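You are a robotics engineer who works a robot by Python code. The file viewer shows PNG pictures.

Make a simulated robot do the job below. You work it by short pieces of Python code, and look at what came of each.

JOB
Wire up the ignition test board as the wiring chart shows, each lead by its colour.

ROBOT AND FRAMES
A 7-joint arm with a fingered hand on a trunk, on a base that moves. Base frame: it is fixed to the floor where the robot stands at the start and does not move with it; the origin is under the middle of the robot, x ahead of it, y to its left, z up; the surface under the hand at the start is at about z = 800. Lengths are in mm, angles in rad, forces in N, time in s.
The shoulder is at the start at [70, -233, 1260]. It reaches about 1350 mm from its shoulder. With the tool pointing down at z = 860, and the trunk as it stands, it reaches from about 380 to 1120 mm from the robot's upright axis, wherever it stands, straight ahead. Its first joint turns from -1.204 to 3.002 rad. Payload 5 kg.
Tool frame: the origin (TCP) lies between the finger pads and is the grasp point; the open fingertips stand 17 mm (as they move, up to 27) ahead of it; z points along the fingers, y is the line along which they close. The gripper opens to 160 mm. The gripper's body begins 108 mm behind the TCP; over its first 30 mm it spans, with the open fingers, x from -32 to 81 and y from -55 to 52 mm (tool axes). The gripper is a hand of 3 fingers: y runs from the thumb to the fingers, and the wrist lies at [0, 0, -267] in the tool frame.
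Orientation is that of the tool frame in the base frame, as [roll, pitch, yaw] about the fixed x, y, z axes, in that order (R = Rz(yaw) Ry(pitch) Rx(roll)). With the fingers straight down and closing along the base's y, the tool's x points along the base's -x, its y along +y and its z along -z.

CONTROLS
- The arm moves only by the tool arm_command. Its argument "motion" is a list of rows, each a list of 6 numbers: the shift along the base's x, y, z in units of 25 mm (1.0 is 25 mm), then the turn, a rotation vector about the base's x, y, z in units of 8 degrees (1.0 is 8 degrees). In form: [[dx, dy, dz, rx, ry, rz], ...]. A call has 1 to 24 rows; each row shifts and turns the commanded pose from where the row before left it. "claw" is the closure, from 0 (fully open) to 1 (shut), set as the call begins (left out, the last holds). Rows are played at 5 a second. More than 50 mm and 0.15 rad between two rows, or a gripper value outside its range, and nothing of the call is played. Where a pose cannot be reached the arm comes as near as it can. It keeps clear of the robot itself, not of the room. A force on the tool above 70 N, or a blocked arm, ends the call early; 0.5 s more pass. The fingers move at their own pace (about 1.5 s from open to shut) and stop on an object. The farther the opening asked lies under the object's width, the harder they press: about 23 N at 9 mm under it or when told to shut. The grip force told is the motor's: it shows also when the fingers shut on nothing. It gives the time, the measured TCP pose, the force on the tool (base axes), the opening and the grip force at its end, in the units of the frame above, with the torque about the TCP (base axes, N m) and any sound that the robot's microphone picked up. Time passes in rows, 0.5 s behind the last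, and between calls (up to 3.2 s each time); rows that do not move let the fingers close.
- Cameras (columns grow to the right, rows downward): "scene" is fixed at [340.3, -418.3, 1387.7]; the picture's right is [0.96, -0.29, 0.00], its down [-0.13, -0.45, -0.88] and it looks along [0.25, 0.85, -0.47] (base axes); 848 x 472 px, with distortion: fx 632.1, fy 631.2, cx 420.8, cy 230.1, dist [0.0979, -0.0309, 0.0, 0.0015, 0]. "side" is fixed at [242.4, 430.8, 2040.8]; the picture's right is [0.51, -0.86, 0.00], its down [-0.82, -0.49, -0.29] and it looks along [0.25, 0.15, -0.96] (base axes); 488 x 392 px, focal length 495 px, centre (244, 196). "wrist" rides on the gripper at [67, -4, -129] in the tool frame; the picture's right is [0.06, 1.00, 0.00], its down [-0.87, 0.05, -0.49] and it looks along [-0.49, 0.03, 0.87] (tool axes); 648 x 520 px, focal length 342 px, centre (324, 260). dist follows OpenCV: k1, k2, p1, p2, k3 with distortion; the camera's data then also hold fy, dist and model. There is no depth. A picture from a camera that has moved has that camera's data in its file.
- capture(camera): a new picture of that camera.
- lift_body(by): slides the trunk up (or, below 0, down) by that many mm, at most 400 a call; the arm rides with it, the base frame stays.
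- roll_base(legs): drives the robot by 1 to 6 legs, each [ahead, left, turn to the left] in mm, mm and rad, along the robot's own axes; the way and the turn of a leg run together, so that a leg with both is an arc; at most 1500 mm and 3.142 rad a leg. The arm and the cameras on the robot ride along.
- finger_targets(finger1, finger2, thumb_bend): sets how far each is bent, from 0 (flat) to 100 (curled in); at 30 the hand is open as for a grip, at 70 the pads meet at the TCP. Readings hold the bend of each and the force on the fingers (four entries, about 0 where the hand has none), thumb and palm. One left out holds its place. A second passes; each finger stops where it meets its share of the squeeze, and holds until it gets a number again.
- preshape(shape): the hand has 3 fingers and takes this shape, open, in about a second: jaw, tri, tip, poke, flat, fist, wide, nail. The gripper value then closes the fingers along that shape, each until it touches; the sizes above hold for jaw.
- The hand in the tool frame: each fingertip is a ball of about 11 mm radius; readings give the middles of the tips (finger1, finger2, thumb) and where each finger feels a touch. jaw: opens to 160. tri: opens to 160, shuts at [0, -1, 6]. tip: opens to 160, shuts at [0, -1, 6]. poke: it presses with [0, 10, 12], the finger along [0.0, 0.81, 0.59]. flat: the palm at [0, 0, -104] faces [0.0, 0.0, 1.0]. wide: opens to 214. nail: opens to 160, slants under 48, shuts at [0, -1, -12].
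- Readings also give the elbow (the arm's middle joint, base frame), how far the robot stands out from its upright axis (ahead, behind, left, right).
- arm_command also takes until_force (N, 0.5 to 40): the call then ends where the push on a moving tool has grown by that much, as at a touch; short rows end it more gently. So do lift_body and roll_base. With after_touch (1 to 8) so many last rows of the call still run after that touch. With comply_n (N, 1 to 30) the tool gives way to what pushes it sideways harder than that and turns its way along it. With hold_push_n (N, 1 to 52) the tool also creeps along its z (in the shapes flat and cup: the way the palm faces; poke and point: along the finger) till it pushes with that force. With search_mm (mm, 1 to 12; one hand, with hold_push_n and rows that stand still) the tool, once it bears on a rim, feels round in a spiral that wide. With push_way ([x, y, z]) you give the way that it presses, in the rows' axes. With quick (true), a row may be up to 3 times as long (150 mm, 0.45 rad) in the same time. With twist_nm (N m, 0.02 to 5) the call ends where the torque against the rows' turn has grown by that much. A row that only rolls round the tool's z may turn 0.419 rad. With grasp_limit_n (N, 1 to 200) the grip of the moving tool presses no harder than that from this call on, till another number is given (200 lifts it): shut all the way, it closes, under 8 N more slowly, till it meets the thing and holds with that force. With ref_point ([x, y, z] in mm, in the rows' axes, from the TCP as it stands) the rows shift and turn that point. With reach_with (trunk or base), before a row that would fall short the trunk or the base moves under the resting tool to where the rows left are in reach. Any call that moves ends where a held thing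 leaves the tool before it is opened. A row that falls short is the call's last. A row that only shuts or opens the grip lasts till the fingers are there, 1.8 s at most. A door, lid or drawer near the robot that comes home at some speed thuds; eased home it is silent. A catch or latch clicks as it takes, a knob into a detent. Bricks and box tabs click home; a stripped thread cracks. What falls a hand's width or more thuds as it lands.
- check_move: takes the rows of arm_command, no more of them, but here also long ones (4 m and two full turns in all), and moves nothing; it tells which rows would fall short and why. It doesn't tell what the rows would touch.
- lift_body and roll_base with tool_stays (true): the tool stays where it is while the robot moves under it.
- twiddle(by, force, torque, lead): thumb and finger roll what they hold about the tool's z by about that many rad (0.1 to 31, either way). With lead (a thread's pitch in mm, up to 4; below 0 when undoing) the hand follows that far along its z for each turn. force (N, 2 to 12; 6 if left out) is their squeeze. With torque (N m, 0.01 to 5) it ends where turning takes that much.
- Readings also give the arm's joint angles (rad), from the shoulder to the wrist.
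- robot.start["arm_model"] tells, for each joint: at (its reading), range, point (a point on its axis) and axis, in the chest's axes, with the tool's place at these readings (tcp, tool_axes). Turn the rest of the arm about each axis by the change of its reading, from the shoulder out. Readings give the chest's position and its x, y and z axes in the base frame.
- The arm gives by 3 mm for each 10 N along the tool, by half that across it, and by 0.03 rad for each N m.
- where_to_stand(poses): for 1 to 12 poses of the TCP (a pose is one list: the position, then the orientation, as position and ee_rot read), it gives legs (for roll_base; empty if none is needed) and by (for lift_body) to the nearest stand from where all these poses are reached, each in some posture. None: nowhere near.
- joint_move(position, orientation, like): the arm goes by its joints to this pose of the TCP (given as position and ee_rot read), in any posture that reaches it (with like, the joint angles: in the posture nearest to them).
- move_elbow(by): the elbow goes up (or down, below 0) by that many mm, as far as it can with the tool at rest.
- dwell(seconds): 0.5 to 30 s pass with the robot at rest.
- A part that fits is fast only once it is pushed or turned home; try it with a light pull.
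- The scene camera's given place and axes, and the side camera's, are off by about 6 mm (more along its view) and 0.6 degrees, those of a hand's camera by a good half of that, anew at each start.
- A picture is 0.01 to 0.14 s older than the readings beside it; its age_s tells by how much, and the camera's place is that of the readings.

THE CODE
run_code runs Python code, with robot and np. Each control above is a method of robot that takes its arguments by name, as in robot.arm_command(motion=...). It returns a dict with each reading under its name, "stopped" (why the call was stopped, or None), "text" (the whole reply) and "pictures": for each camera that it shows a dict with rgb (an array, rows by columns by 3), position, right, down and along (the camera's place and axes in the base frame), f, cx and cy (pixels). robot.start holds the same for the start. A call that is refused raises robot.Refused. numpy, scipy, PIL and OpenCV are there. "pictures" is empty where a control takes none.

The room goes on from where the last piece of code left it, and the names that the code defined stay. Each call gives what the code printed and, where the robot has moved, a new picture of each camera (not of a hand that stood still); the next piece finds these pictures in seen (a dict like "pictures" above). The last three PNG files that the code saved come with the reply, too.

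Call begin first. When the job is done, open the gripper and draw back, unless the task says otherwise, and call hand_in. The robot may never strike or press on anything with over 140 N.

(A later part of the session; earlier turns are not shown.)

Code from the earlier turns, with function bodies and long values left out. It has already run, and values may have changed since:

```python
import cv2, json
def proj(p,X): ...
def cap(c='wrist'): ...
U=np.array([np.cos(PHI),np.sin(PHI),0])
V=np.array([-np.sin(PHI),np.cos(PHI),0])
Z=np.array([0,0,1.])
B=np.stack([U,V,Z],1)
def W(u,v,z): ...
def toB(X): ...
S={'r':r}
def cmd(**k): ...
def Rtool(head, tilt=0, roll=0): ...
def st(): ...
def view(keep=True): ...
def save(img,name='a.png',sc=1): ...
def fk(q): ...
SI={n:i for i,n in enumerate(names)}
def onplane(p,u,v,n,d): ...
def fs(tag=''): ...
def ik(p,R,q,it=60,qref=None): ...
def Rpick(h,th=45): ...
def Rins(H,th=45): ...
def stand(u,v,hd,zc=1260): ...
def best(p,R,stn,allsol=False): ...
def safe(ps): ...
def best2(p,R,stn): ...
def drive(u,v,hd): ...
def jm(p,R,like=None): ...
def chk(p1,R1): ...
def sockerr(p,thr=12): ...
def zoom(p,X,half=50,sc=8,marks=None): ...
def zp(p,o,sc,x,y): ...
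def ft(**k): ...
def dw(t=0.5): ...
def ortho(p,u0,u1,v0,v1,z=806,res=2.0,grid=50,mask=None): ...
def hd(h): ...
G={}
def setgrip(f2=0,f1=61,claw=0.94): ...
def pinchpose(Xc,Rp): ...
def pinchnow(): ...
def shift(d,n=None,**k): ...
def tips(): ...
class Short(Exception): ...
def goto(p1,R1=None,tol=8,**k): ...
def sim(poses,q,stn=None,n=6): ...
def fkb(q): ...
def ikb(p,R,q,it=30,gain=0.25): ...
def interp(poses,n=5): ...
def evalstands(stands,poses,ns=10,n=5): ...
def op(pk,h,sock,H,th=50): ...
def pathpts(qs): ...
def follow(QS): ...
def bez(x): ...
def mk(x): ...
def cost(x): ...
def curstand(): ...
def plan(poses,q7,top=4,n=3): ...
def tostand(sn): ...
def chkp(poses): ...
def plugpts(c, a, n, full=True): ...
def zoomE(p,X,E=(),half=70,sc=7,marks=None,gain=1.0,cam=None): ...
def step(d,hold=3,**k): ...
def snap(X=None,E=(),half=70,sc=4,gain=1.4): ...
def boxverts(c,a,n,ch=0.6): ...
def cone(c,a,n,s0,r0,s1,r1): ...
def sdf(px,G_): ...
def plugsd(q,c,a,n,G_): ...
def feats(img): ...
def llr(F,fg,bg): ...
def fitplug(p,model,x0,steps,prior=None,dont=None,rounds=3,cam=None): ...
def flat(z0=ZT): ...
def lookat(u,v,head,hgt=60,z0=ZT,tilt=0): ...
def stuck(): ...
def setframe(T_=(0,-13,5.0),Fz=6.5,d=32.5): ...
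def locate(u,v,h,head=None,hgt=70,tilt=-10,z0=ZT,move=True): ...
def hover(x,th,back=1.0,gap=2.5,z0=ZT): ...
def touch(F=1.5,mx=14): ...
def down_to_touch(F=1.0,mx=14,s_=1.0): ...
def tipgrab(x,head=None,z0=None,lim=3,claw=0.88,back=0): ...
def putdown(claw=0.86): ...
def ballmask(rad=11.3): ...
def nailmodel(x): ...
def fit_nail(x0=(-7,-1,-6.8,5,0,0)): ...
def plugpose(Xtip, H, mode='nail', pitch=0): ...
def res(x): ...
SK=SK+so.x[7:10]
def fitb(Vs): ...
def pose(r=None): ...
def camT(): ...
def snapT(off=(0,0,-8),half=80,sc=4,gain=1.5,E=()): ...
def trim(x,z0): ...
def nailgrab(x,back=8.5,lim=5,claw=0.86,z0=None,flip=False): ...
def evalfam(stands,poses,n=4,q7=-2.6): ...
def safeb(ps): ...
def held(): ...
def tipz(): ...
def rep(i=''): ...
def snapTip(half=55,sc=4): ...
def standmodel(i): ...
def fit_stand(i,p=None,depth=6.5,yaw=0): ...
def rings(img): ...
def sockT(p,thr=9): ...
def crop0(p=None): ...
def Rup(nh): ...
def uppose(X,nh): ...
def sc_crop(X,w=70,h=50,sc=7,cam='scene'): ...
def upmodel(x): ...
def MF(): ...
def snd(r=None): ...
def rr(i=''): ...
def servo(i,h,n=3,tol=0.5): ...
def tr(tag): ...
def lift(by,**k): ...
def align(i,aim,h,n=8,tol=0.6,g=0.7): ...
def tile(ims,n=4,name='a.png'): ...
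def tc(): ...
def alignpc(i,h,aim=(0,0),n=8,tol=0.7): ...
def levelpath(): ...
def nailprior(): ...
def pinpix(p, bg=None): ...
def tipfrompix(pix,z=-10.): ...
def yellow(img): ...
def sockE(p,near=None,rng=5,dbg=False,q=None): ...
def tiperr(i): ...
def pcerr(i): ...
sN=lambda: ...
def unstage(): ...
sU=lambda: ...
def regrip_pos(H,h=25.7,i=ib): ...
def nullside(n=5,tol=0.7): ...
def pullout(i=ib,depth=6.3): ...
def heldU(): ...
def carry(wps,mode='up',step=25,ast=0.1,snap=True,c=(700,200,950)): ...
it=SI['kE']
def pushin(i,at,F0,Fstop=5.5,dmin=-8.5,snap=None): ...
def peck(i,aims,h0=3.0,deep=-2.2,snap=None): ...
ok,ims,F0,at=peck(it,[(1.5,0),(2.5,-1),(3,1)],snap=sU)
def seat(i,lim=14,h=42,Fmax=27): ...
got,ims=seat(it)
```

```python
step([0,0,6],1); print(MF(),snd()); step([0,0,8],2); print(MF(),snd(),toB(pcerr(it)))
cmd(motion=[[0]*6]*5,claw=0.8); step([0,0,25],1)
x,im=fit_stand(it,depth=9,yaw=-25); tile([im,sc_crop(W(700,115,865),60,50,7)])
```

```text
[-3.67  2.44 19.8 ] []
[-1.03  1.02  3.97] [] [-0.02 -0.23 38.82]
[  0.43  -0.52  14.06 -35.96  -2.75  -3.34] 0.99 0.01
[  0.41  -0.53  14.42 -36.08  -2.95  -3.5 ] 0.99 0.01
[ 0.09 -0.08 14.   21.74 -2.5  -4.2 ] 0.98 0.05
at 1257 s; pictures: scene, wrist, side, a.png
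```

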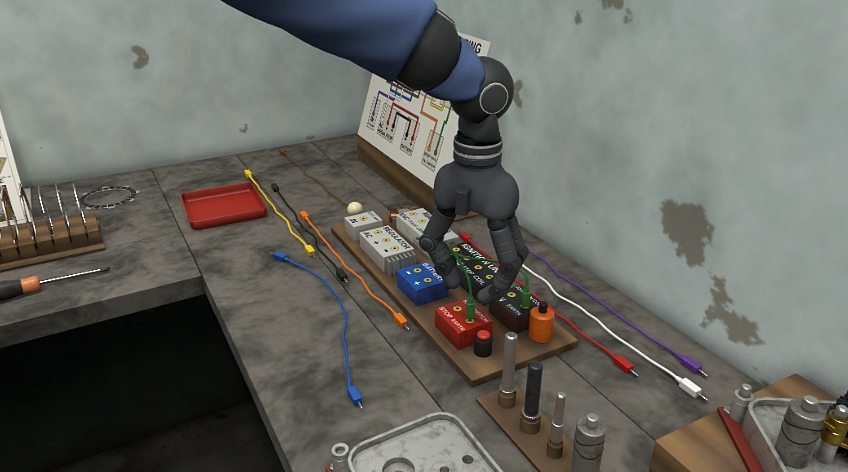

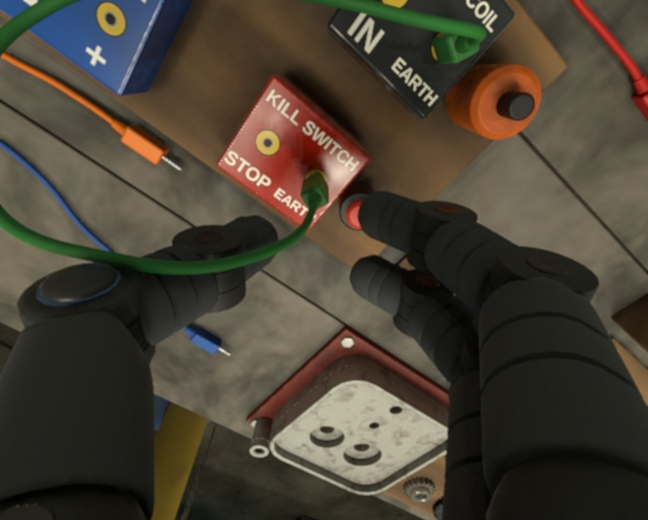

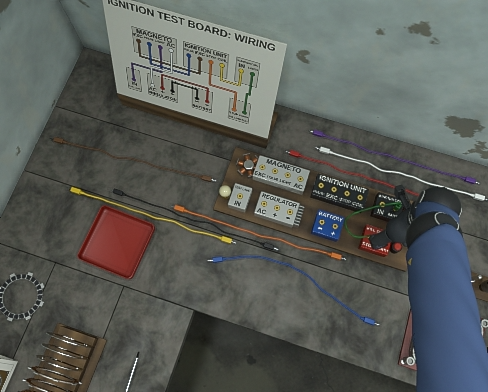

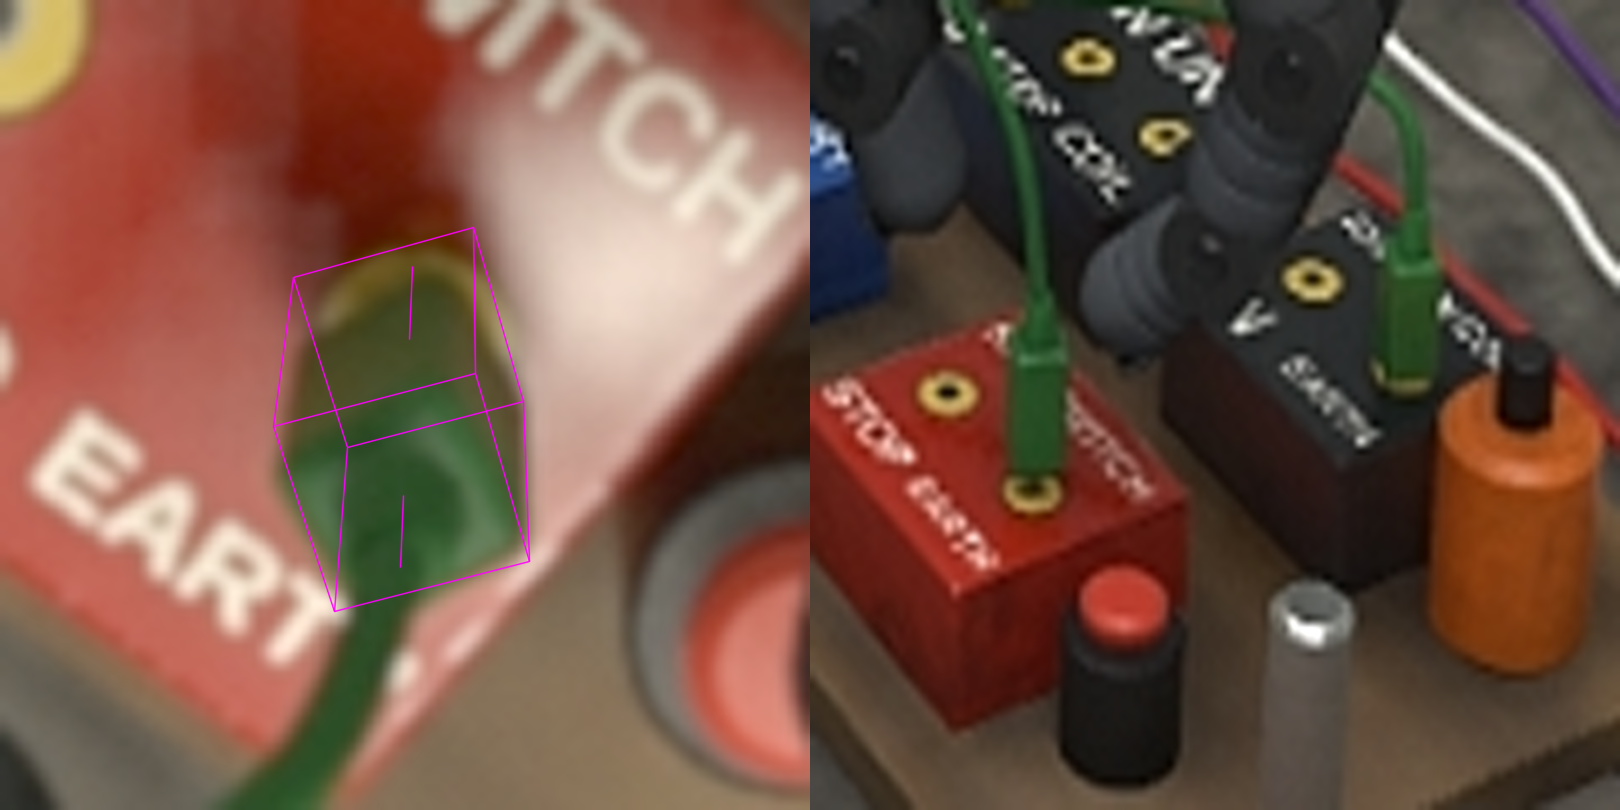

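```python
def wrench(i,n=3):
    Fs=[];Ms=[];s_=[]
    for k in range(n):
        r=dw(0.5);s_+=snd();F=np.array(r['mean force']);tp=pose()[0]
        Fs.append(F);Ms.append(np.array(r['wrist_torque'])*1000+np.cross(tp-(SK[i]+S['e']-Z*3),F))
    return np.mean(Fs,0),np.mean(Ms,0),s_
d=pcerr(it); step([0,0,42-d[2]],1); d=alignpc(it,42,n=5,tol=0.8)
print('free',[toB(v) for v in wrench(it,6)[:2]],S['r']['wrist_torque'])
cmd(motion=[[0]*6]*8,claw=1.0,grasp_limit_n=10); fs('shut'); got=False
def lg(tag):
    s_=snd();d=pcerr(it);F,M,s2=wrench(it); print(tag,toB(d).round(1),toB(F).round(1),toB(M).round(0),S['r']['finger forces'][0],S['r']['finger forces'][4],s_+s2); return F,M,s_+s2
for k in range(10):
    step([0,0,-2],1); F,M,s_=lg(k)
    if s_ or F[2]>17: break
if not s_:
    for m in (U*2,-U*4,U*2+V*2,-V*4,V*2):
        step(m,1); F,M,s_=lg(toB(m).round(0))
        if s_: break
tile([sU(),sc_crop(W(700,115,865),60,50,7)])
```

```text
free [array([-0.1 ,  0.08, -0.12]), array([ -3.23, -12.61,   3.95])] [0.01, 0.01, 0.01]
shut [70.0, 72.0, 70.0] [[14.9, 8.7, 7.0], [-15.2, 3.5, 6.1], [0.4, -9.5, 4.8]] [5.0, 0.0, 0.2, 0.0, 6.6, 0.0] 0.0 9.8
0 [ 0.3 -0.7 43. ] [-0.5  0.4  6.4] [-39. -32.   5.] 5.7 8.8 []
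1 [ 0.4 -1.2 41.5] [-0.2  0.2  8.4] [-35. -34.   8.] 7.2 9.8 []
2 [ 0.6 -1.  40.8] [-0.4  0.5 12.5] [-78. -46.  12.] 8.7 12.0 []
3 [ 0.8 -0.8 39.9] [-0.9  0.8 13.8] [-85. -76.  -6.] 8.9 13.2 []
4 [ 0.6 -0.7 39.1] [-0.6  0.8 16.5] [-95. -76.  -8.] 11.3 15.0 []
5 [ 0.8 -0.8 38.9] [-0.4  0.8 19. ] [-107. -101.    4.] 13.9 16.6 []
[ 2. -0.  0.] [ 1.9 -0.4 39.1] [-2.3  1.2 19.7] [-114. -168.  -14.] 13.0 18.5 []
[-4.  0.  0.] [-0.6 -1.  37.1] [ 2.4  1.  17.8] [-112.  -37.    6.] 17.7 14.9 []
[2. 2. 0.] [ 0.7  0.6 35.9] [-1.1  0.7 13.3] [ -60. -104.   -5.] 12.8 14.9 []
[ 0. -4.  0.] [-0.1 -0.4 34.4] [-2.6  4.5 14.1] [-186. -159.  -24.] 12.7 17.5 []
[-0.  2.  0.] [ 0.4 -0.  34.3] [-2.9  2.3 14.1] [-137. -152.    8.] 12.2 16.5 []
at 1287 s; pictures: scene, wrist, side, a.png
```

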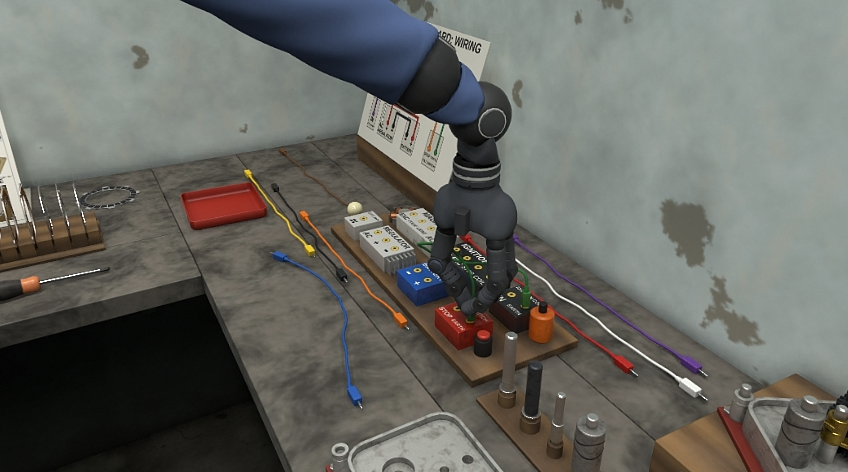

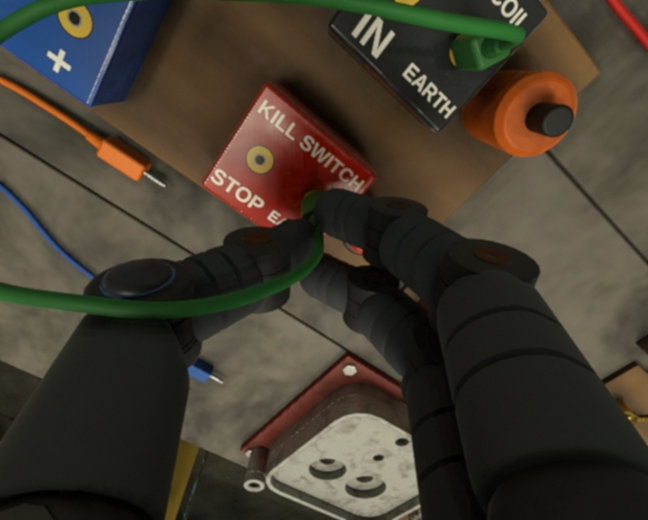

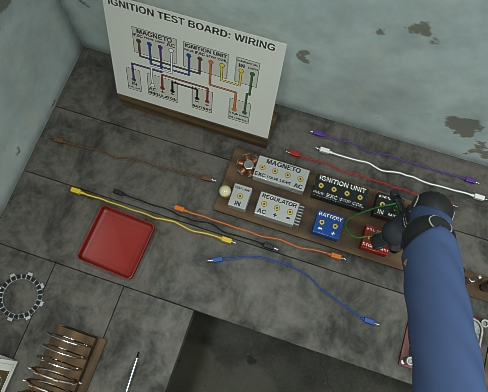

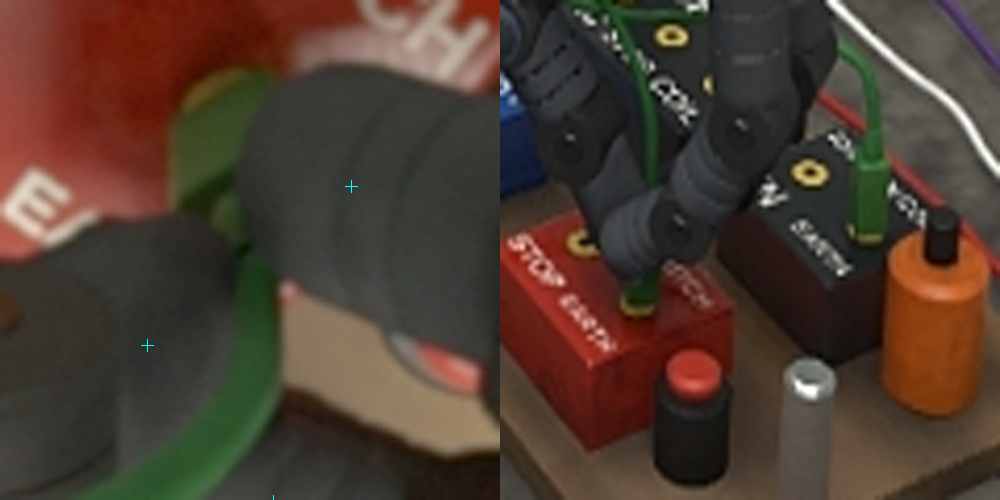

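```python
def press(i,Fmax=26,n=22,dz=1.6):
    F,M,s_=wrench(i,2)
    for k in range(n):
        Mb=toB(M); m=np.clip(np.array([Mb[1]/33,-Mb[0]/31])*0.55,-1.5,1.5)
        step(W(m[0],m[1],-dz if F[2]<Fmax else 0),1); s_=snd(); stp=S['r']['stopped']; d=pcerr(i); F,M,s2=wrench(i,2); s_+=s2
        print(k,toB(d).round(1),toB(F).round(1),toB(M).round(0),S['r']['finger forces'][0],S['r']['finger forces'][4],stp or '',s_)
        if s_: return True
        if np.hypot(*F[:2])>9 or d[2]<26: break
    return False
print(press(it))
tile([sU(),sc_crop(W(700,115,865),60,50,7)])
```

```text
0 [-0.8  0.3 33.6] [ 2.   0.2 12.5] [-65. -46.   3.] 16.0 13.0  ['heard: snap']
True
at 1289 s; pictures: scene, wrist, side, a.png
```

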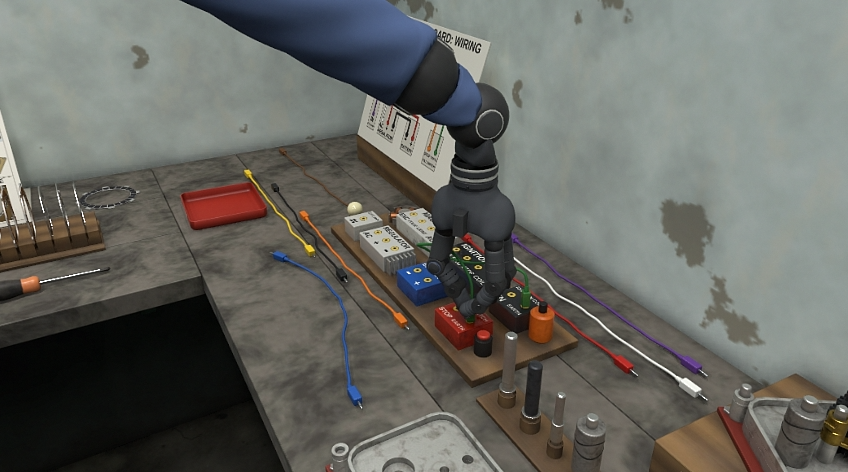

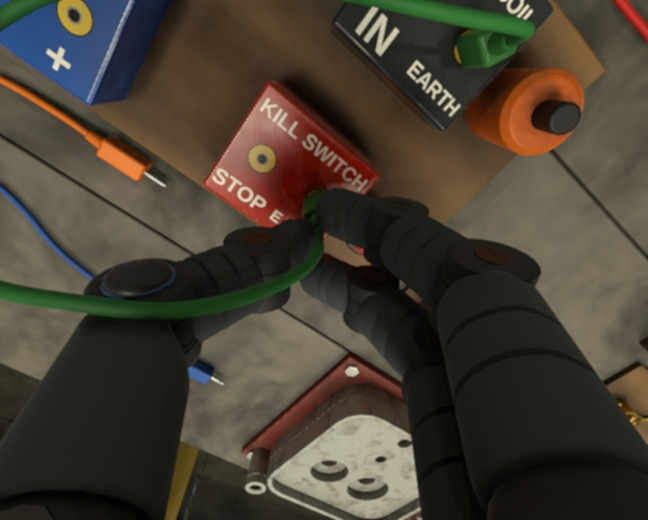

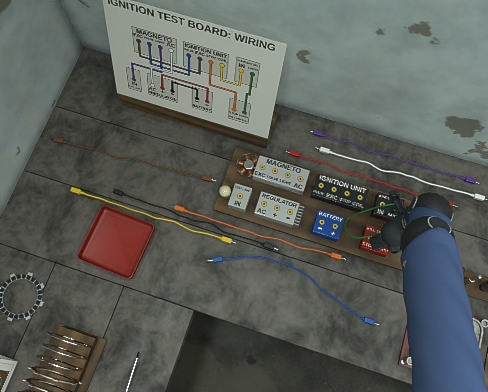

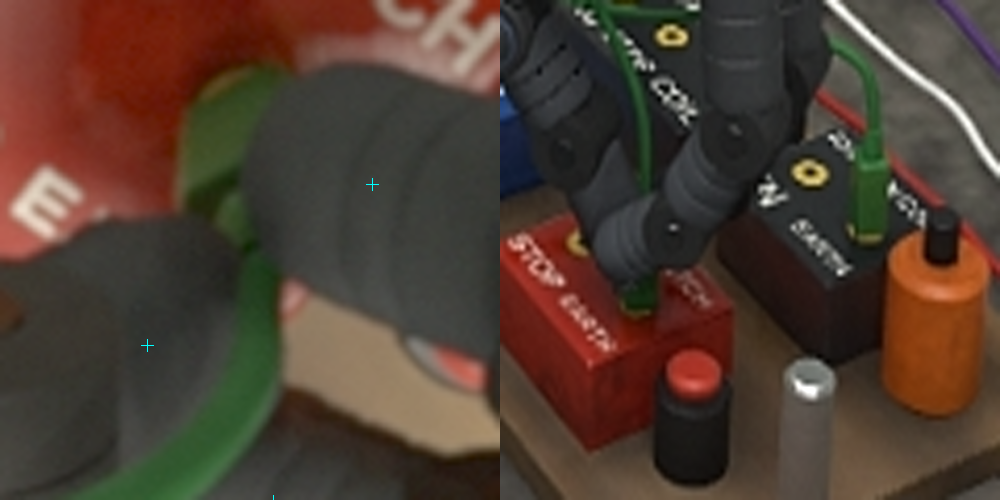

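```python
def letgo(i,up=45,claw=0.84):
    step([0,0,-2.5],2); print('last',toB(pcerr(i)).round(1),MF().round(1),snd())
    F=MF(); step([0,0,F[2]*0.55+1],1); s_=snd(); cmd(motion=[[0]*6]*5,claw=claw); s_+=snd()
    step([0,0,15],0); s_+=snd(); shift([0,0,up],n=3); print('off',MF().round(1),s_+snd())
letgo(it,100)
im=sc_crop(W(700,115,865),60,50,7)
goto(W(600,60,1080),Rtool(0,0)); cmd(motion=[[0]*6]*4,claw=0.4)
tile([im,sc_crop(W(700,150,900),120,100,4)])
```

```text
last [-0.2  0.3 33.1] [-0.   0.8 17.5] []
off [ 0.4 -0.8  0.3] []
pose error (np.float64(4.604102504564192), np.float64(0.2565545499770336))
at 1299 s; pictures: scene, wrist, side, a.png
```

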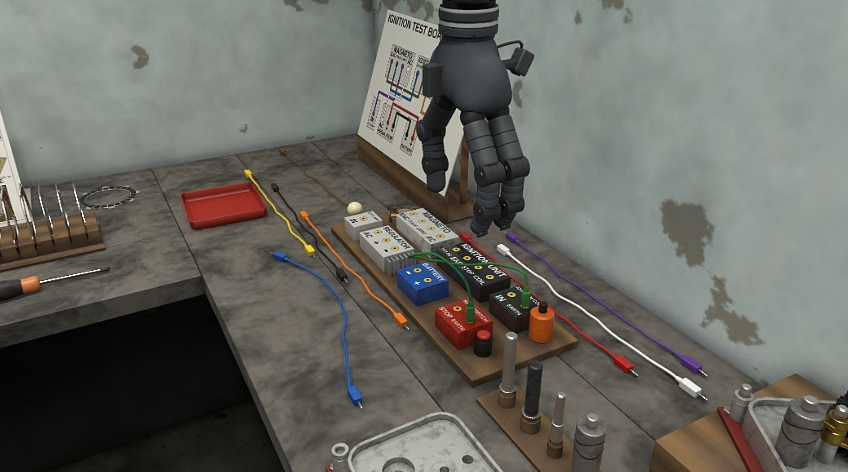

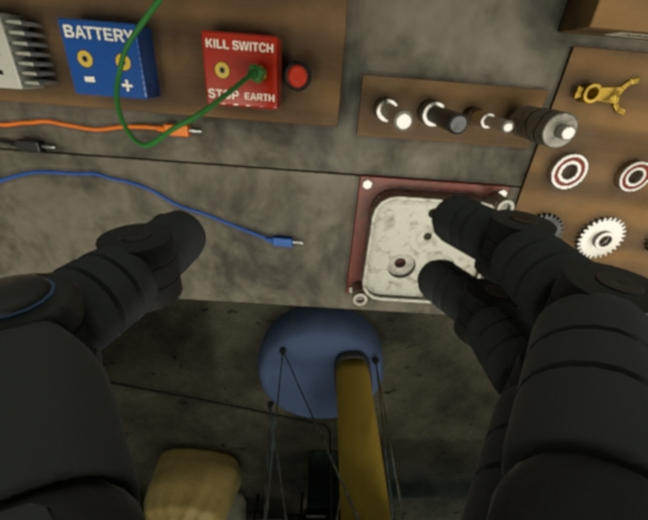

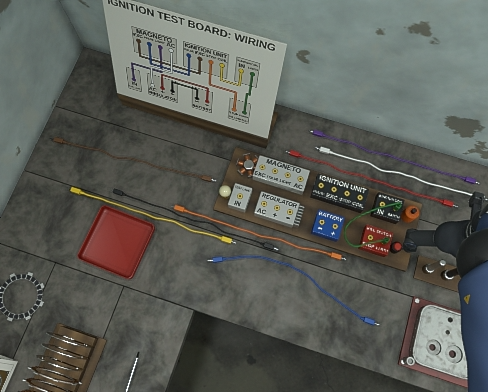

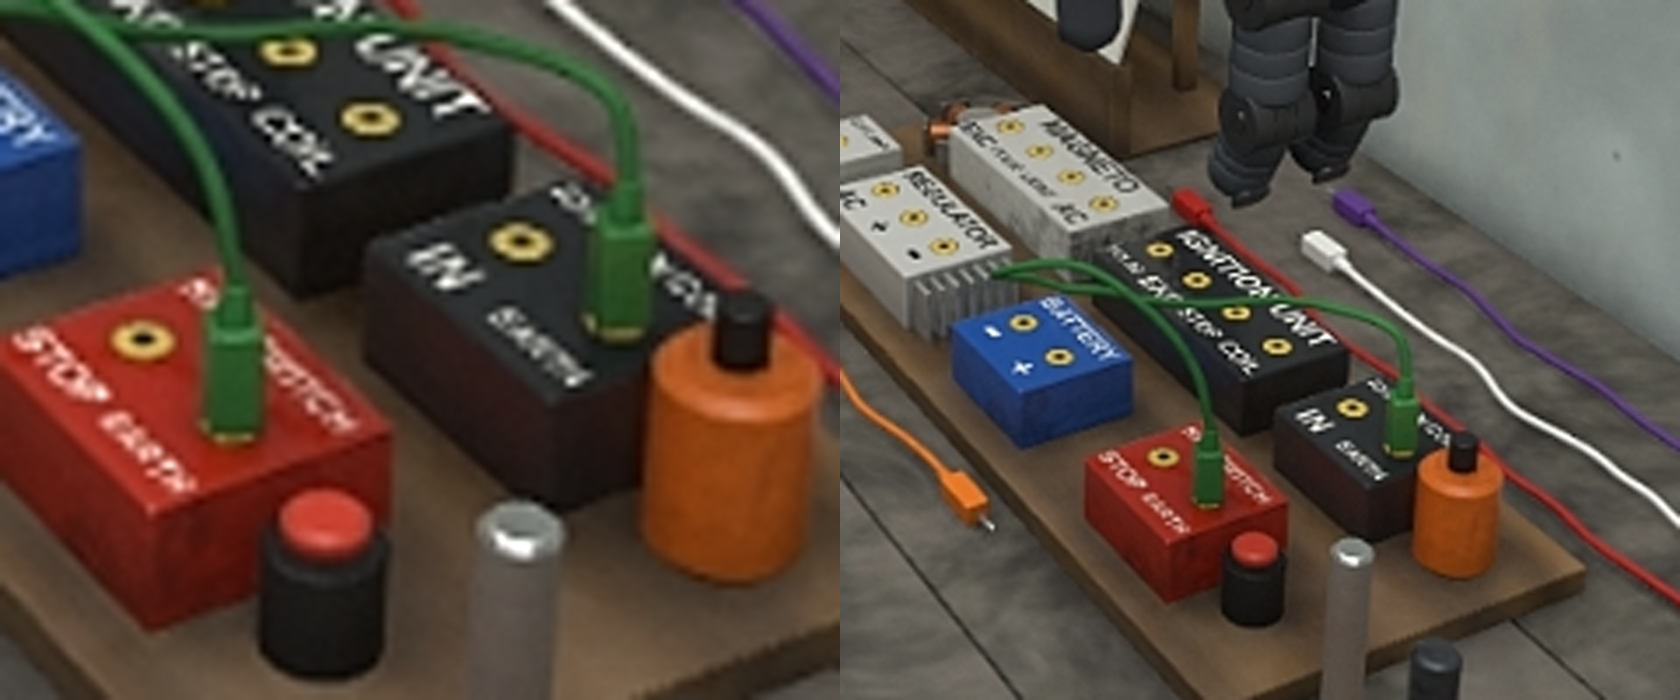

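```python
goto(W(690,200,1060),Rtool(0,10))
pw=view(False); ps=cap('scene'); pd=cap('side')
def cmask(img,col):
    h=cv2.cvtColor(img,cv2.COLOR_RGB2HSV).astype(int);H_,S_,V_=h[...,0],h[...,1],h[...,2]
    return {'green':(H_>45)&(H_<80)&(S_>80)&(V_>35),'yellow':(H_>19)&(H_<34)&(S_>130)&(V_>80),'blue':(H_>100)&(H_<120)&(S_>120)&(V_>45),
      'purple':(H_>125)&(H_<150)&(S_>80),'orange':(H_>6)&(H_<16)&(S_>150)&(V_>110),'red':((H_<5)|(H_>174))&(S_>150)&(V_>70)}[col]
def carve(col,cams,box,s=3,dil=(2,1,1)):
    g=np.stack(np.meshgrid(*[np.arange(a,b,s) for a,b in box],indexing='ij'),-1).reshape(-1,3).astype(float);X=g@B.T;ok=np.ones(len(X),bool)
    for (p,q),d_ in zip(cams,dil):
        m=cv2.dilate(cmask(p['rgb'],col).astype(np.uint8),np.ones((2*d_+1,)*2,np.uint8));u=proj(q,X).round().astype(int)
        ins=(u[:,0]>=0)&(u[:,0]<m.shape[1])&(u[:,1]>=0)&(u[:,1]<m.shape[0]);v=np.zeros(len(X),bool);v[ins]=m[u[ins,1],u[ins,0]]>0;ok&=v
    return g[ok]
print(proj(ps,SK[[SI['cE'],SI['kE']]]))
pts=carve('green',[(pw,camT()),(ps,ps)],[(580,800),(80,300),(870,1020)],dil=(1,1))
for u0 in range(600,780,15):
    m=(pts[:,0]>=u0)&(pts[:,0]<u0+15)
    if m.any():
        q=pts[m];print(u0,[ (q[(q[:,1]>=v0)&(q[:,1]<v0+30)].mean(0).round().tolist()) for v0 in range(80,300,30) if ((q[:,1]>=v0)&(q[:,1]<v0+30)).any()])
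```

```text
pose error (np.float64(4.512227406597641), np.float64(0.5340617773408373))
[[528.   312.04]
 [472.14 327.19]]
600 [[611.0, 188.0, 944.0], [611.0, 204.0, 935.0]]
615 [[625.0, 161.0, 949.0], [619.0, 175.0, 949.0], [622.0, 215.0, 928.0]]
630 [[642.0, 134.0, 934.0], [636.0, 146.0, 947.0], [638.0, 222.0, 919.0]]
645 [[651.0, 125.0, 911.0], [646.0, 140.0, 944.0], [652.0, 222.0, 913.0]]
660 [[664.0, 127.0, 898.0], [673.0, 140.0, 938.0], [667.0, 217.0, 908.0]]
675 [[677.0, 136.0, 940.0], [677.0, 140.0, 938.0], [688.0, 196.0, 885.0], [683.0, 205.0, 895.0]]
690 [[696.0, 190.0, 890.0], [691.0, 200.0, 897.0]]
705 [[717.0, 164.0, 912.0], [710.0, 175.0, 909.0]]
720 [[733.0, 136.0, 916.0], [727.0, 151.0, 914.0]]
735 [[747.0, 106.0, 876.0], [745.0, 119.0, 894.0], [736.0, 140.0, 914.0]]
750 [[751.0, 107.0, 876.0], [753.0, 118.0, 887.0]]
at 1300 s; pictures: scene, wrist, side
```

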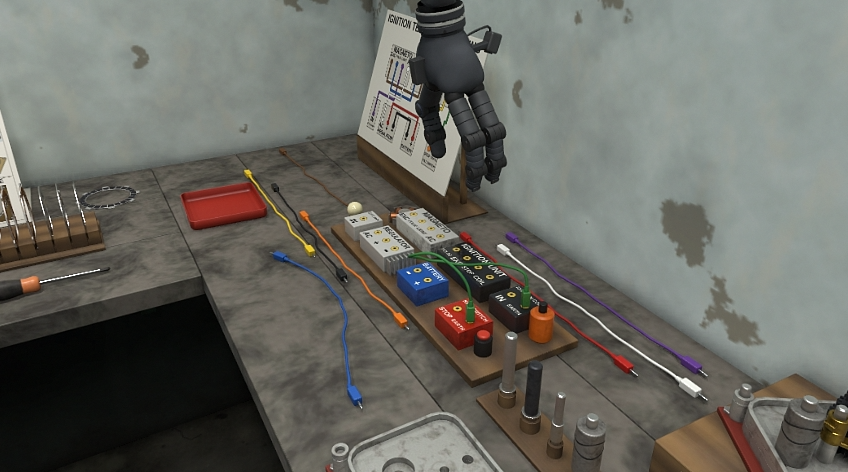

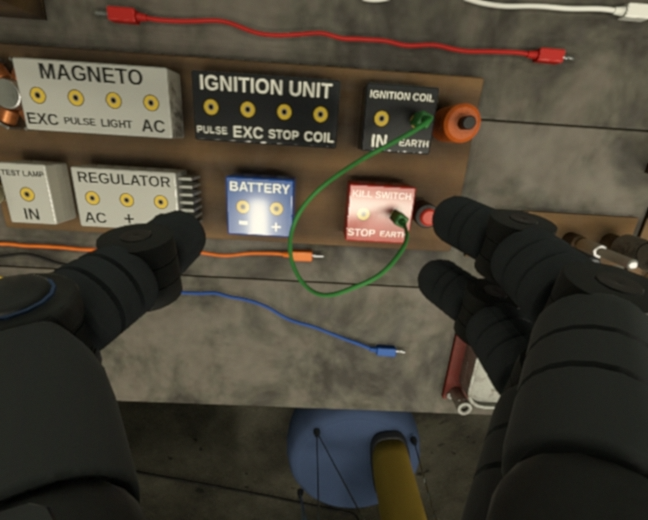

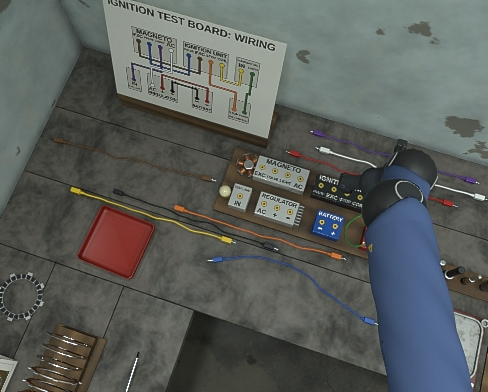

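```python
R1=Rtool(0,0); ims=[]
cmd(motion=[[0]*6]*4,claw=0.68)
goto(W(645,222,980),R1); goto(W(645,222,897),R1,step=15); print(MF())
cmd(motion=[[0]*6]*7,claw=0.99,grasp_limit_n=4); fs(); ims.append(sc_crop(W(700,120,920),130,100,2))
for w in [(660,200,950),(682,145,988),(700,70,980),(705,10,938),(705,-20,900)]:
    goto(W(*w),R1,step=12); print(w,MF(),S['r']['finger forces'],snd()); ims.append(sc_crop(W(700,120,920),130,100,2))
    if np.linalg.norm(MF())>3: break
tile(ims,3)
```

```text
pose error (np.float64(5.166813233083427), np.float64(0.5841709402608316))
[ 0.51 -0.01  0.2 ]
 [71.0, 70.0, 70.0] [[15.3, 6.8, 7.0], [-15.2, 8.7, 7.9], [-0.4, -9.3, 5.2]] [0.1, 0.0, 0.1, 0.0, 0.1, 0.0] 0.0 4.1
(660, 200, 950) [-0.06 -0.29 -0.1 ] [0.0, 0.0, 0.0, 0.0, 0.0, 0.1] []
(682, 145, 988) [-0.66  0.25  0.  ] [0.0, 0.1, 0.0, 0.0, 0.2, 0.0] []
(700, 70, 980) [-0.65 -0.17  0.6 ] [0.1, 0.0, 0.1, 0.1, 0.1, 0.0] []
(705, 10, 938) [ 0.03  0.61 -0.1 ] [0.0, 0.1, 0.0, 0.0, 0.0, 0.0] []
(705, -20, 900) [-0.23  1.28 -0.5 ] [0.0, 0.0, 0.1, 0.1, 0.0, 0.0] []
at 1318 s; pictures: scene, wrist, side, a.png
```

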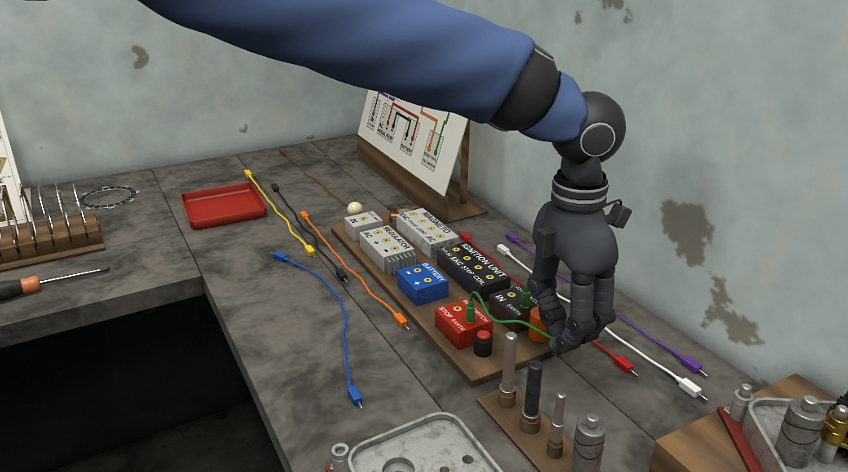

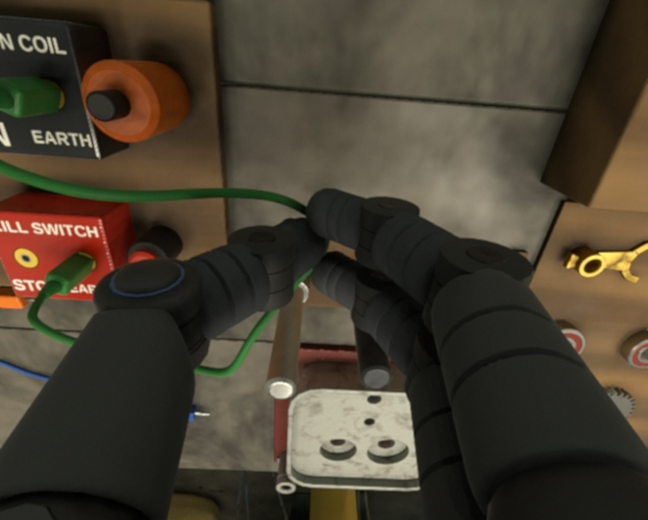

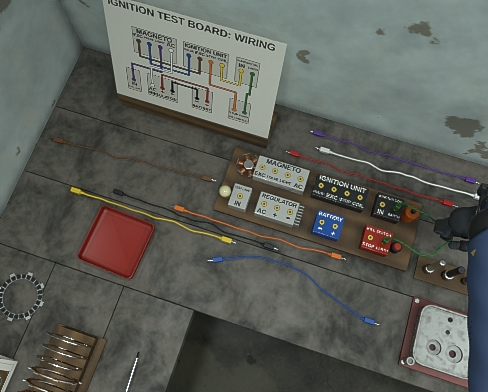

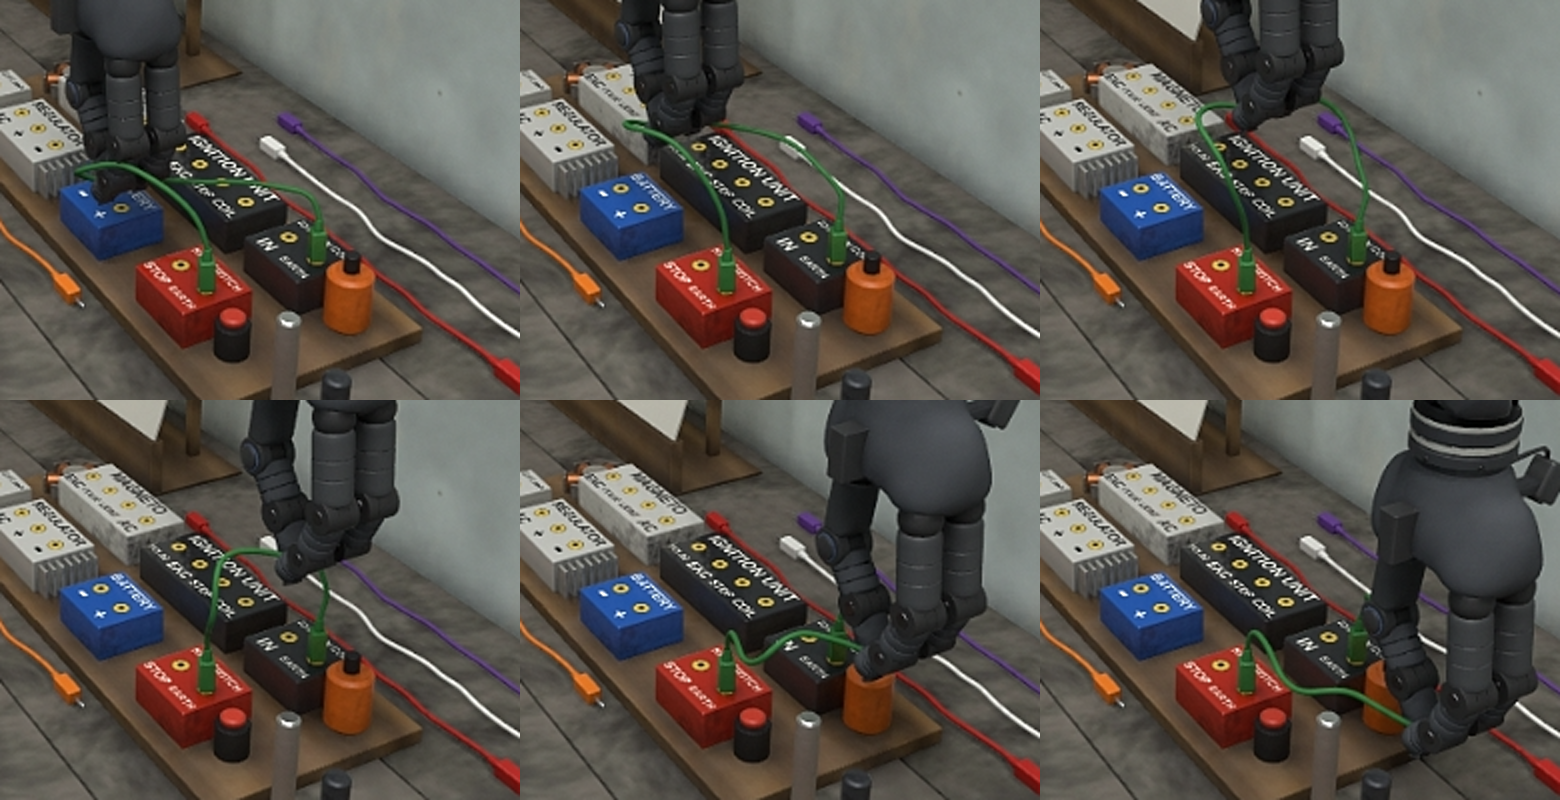

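```python
cmd(motion=[[0]*6]*6,claw=0.62); ims=[sc_crop(W(700,80,900),130,100,3)]
goto(W(705,-10,980),R1,step=12); goto(W(690,60,1080),Rtool(0,10)); dw(2); print(snd())
ims.append(sc_crop(W(700,80,900),130,100,3)); tile(ims)
```

```text
[]
at 1327 s; pictures: scene, wrist, side, a.png
```

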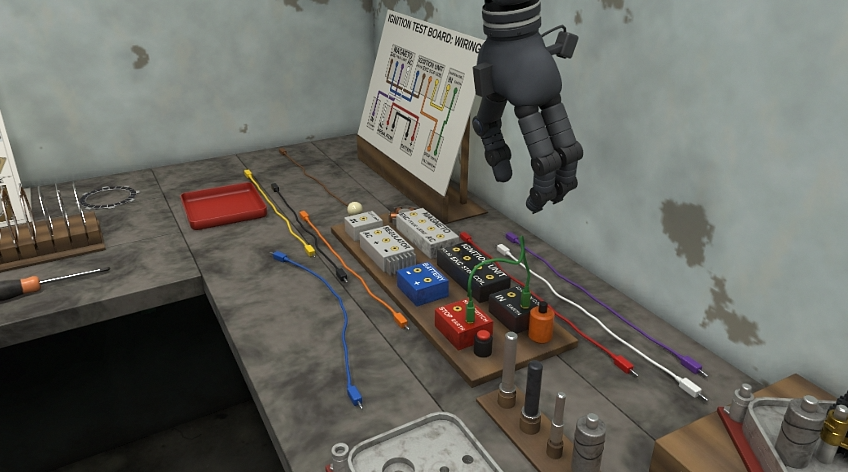

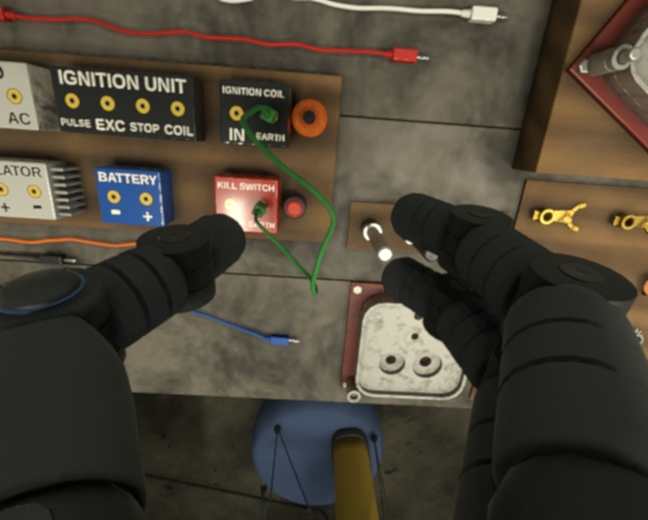

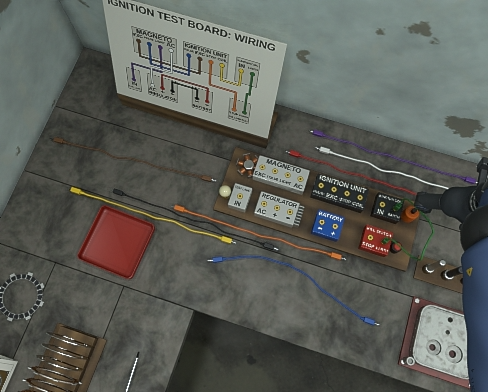

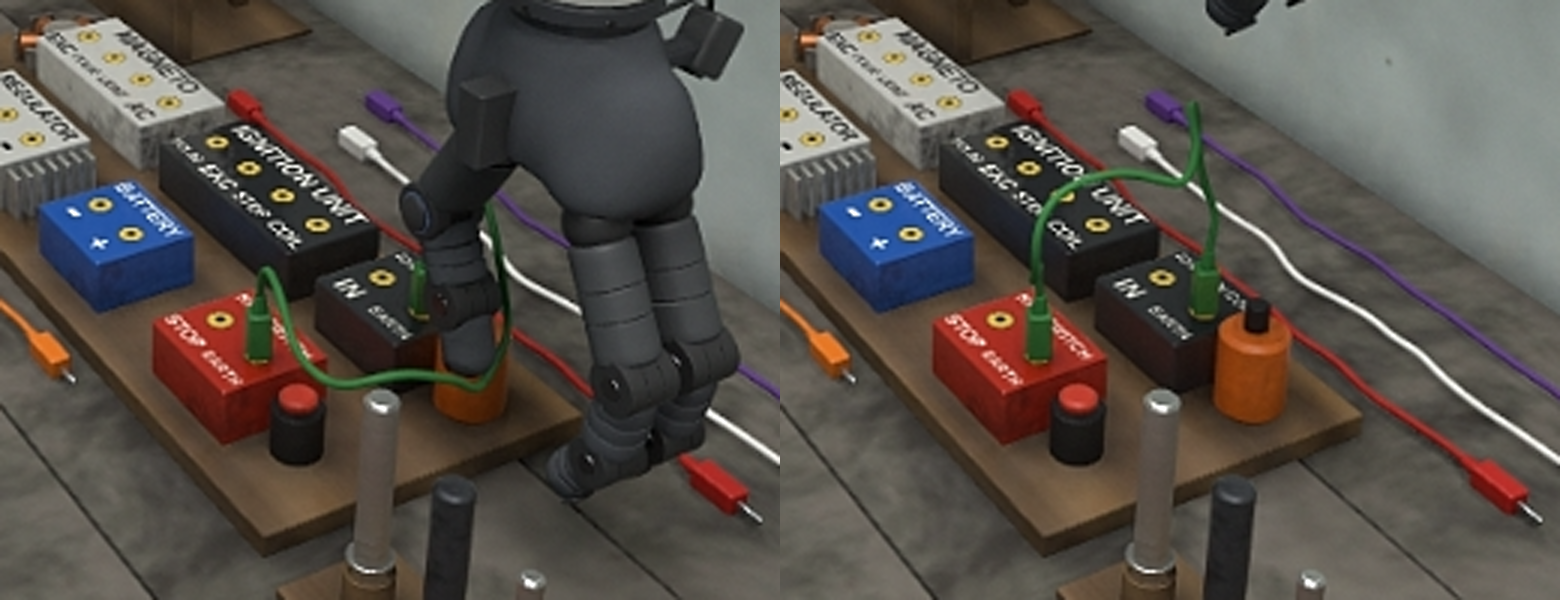

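```python
goto(W(560,380,1080),Rtool(-50,10))
p=view(False); save(ortho(p,380,720,50,700,805,1.6,50),'b.png')
x,im=locate(497,490,115,hgt=60); save(im,'a.png'); bL=x
```

```text
plug [496.99 497.19 115.64] 1.0 0.01
at 1332 s; pictures: scene, wrist, side, b.png, a.png
```

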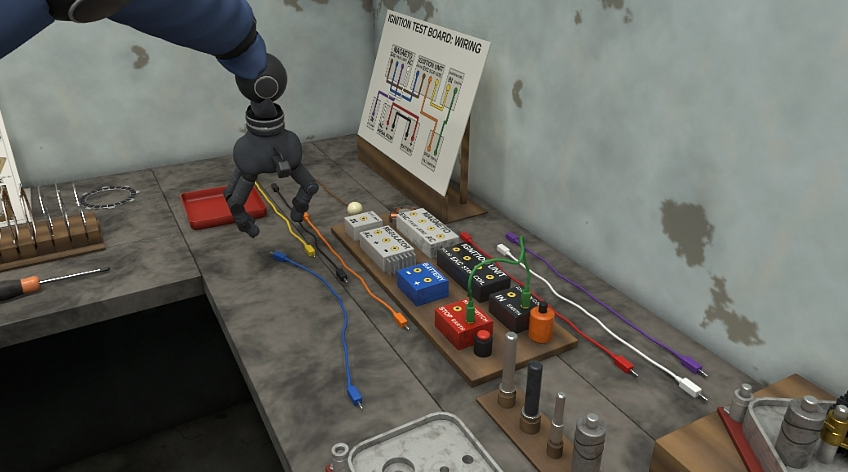

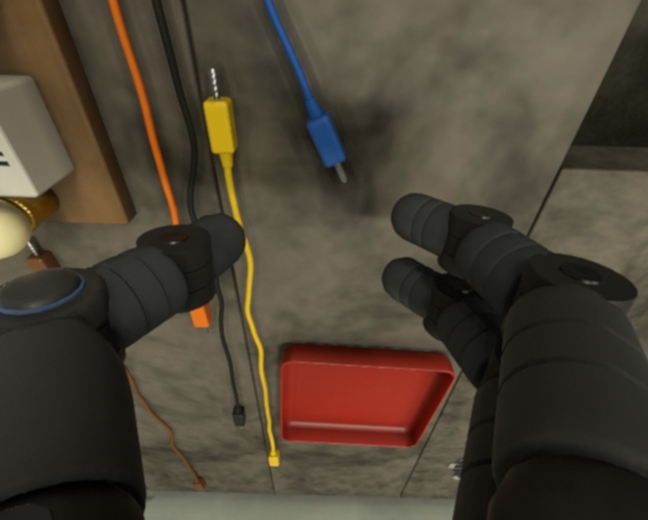

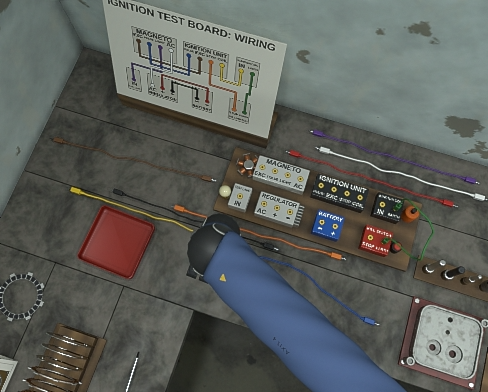

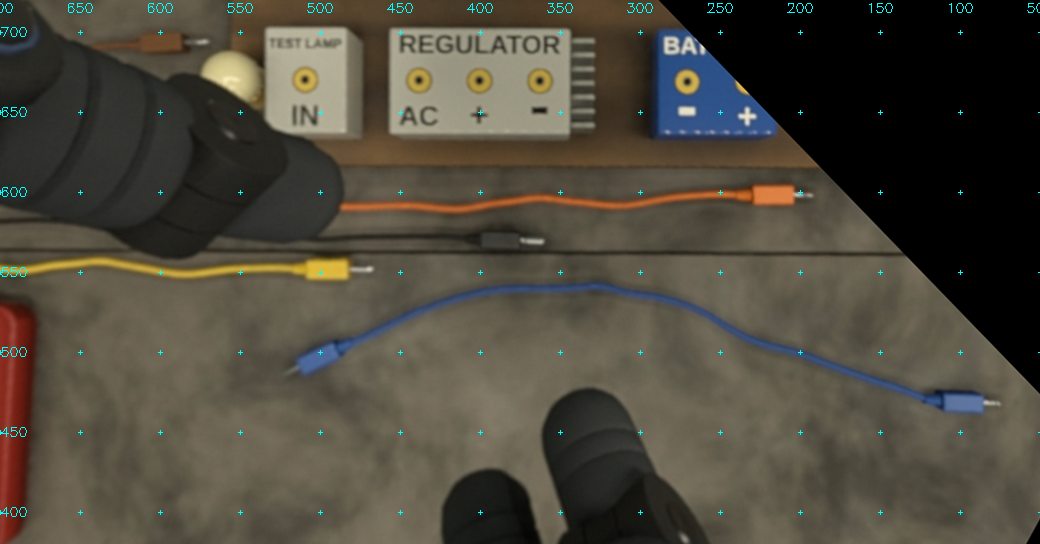

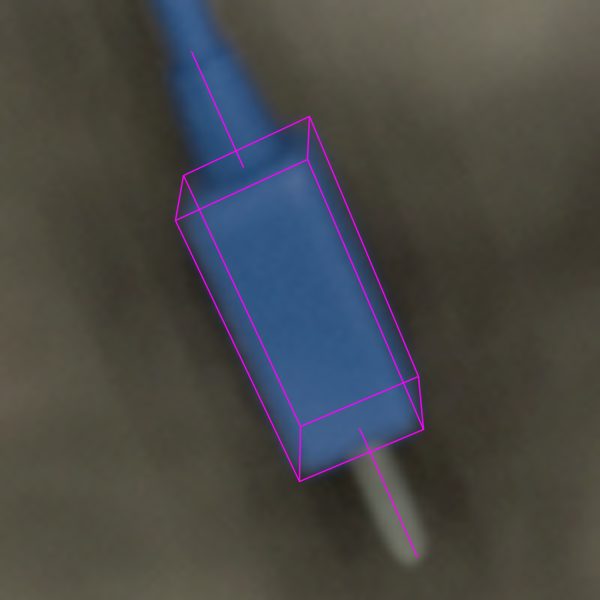

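```python
import io,contextlib
@contextlib.contextmanager
def quiet():
    b=io.StringIO()
    try:
        with contextlib.redirect_stdout(b): yield
    except BaseException:
        print(b.getvalue()[-1500:]); raise
def shiftplug(x,to,back=0,lift_=8):
    with quiet():
        ims=tipgrab(x,back=back,lim=4); assert S['r']['finger forces'][4]>1,'no grip'
        step([0,0,lift_-5],1); z=pose()[0][2]
        goto(W(to[0],to[1],z),Rtool(to[2]+180,0),step=10,ast=0.08); ok=S['r']['finger forces'][4]>1
        putdown(); cmd(motion=[[0]*6]*4,claw=0.5)
    print('shifted',ok); return ims
shiftplug(bL,(458,478,130))
x,im=locate(458,478,128,hgt=60); bL=x
ims=[im]+nailgrab(bL); tile(ims,4); st()
```

```text
shifted True
plug [457.21 478.68 133.54] 1.0 0.0
trim [457.77 478.42 133.98] [ 0.6 -0.3  0.4] 1.0 0.01
touch 5 [464.02 473.01 799.7 ] [0.31, -0.57, 2.81] [1.3, 1.8, 0.1, 0.0, 0.2, 0.1] [[15.1, 19.9, -1.9], [-15.9, 19.7, -1.9], None]
 [74.0, 73.0, 59.0] [[14.6, 11.0, -12.0], [-15.3, 12.6, -12.0], [-0.4, -16.2, -13.3]] [1.3, 3.9, 0.1, 0.0, 5.0, 0.0] 6.4 4.8
[[12.5, 5.6, -6.9], [-14.9, 7.1, -8.9], [-1.1, -8.0, -11.5]]
 [74.0, 73.0, 59.0] [[14.5, 12.0, -11.6], [-15.3, 12.6, -12.0], [0.2, -15.6, -13.1]] [0.8, 2.4, 0.0, 0.0, 4.0, 0.0] 5.8 5.3
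[[12.1, 3.2, -7.9], [-14.0, 3.3, -11.9], [-0.7, -6.1, -13.8]] None
in hand [-9.2  -1.24 -7.17  4.02 -1.47  3.16] tip [-35.63  -3.06  -7.95] 1.0 0.0
tcpB [465.57 471.46 818.1 ] zB [0.0, -0.0, -1.0] xB [0.69, -0.72, 0.0] F [0.4, 0.0, 0.1] w 5.8 g 5.3 q [0.218, 2.124, -1.018, 1.543, -0.817, 0.55, -0.745] elb [ 230.06  156.69 1400.  ] None
at 1381 s; pictures: scene, wrist, side, a.png
```

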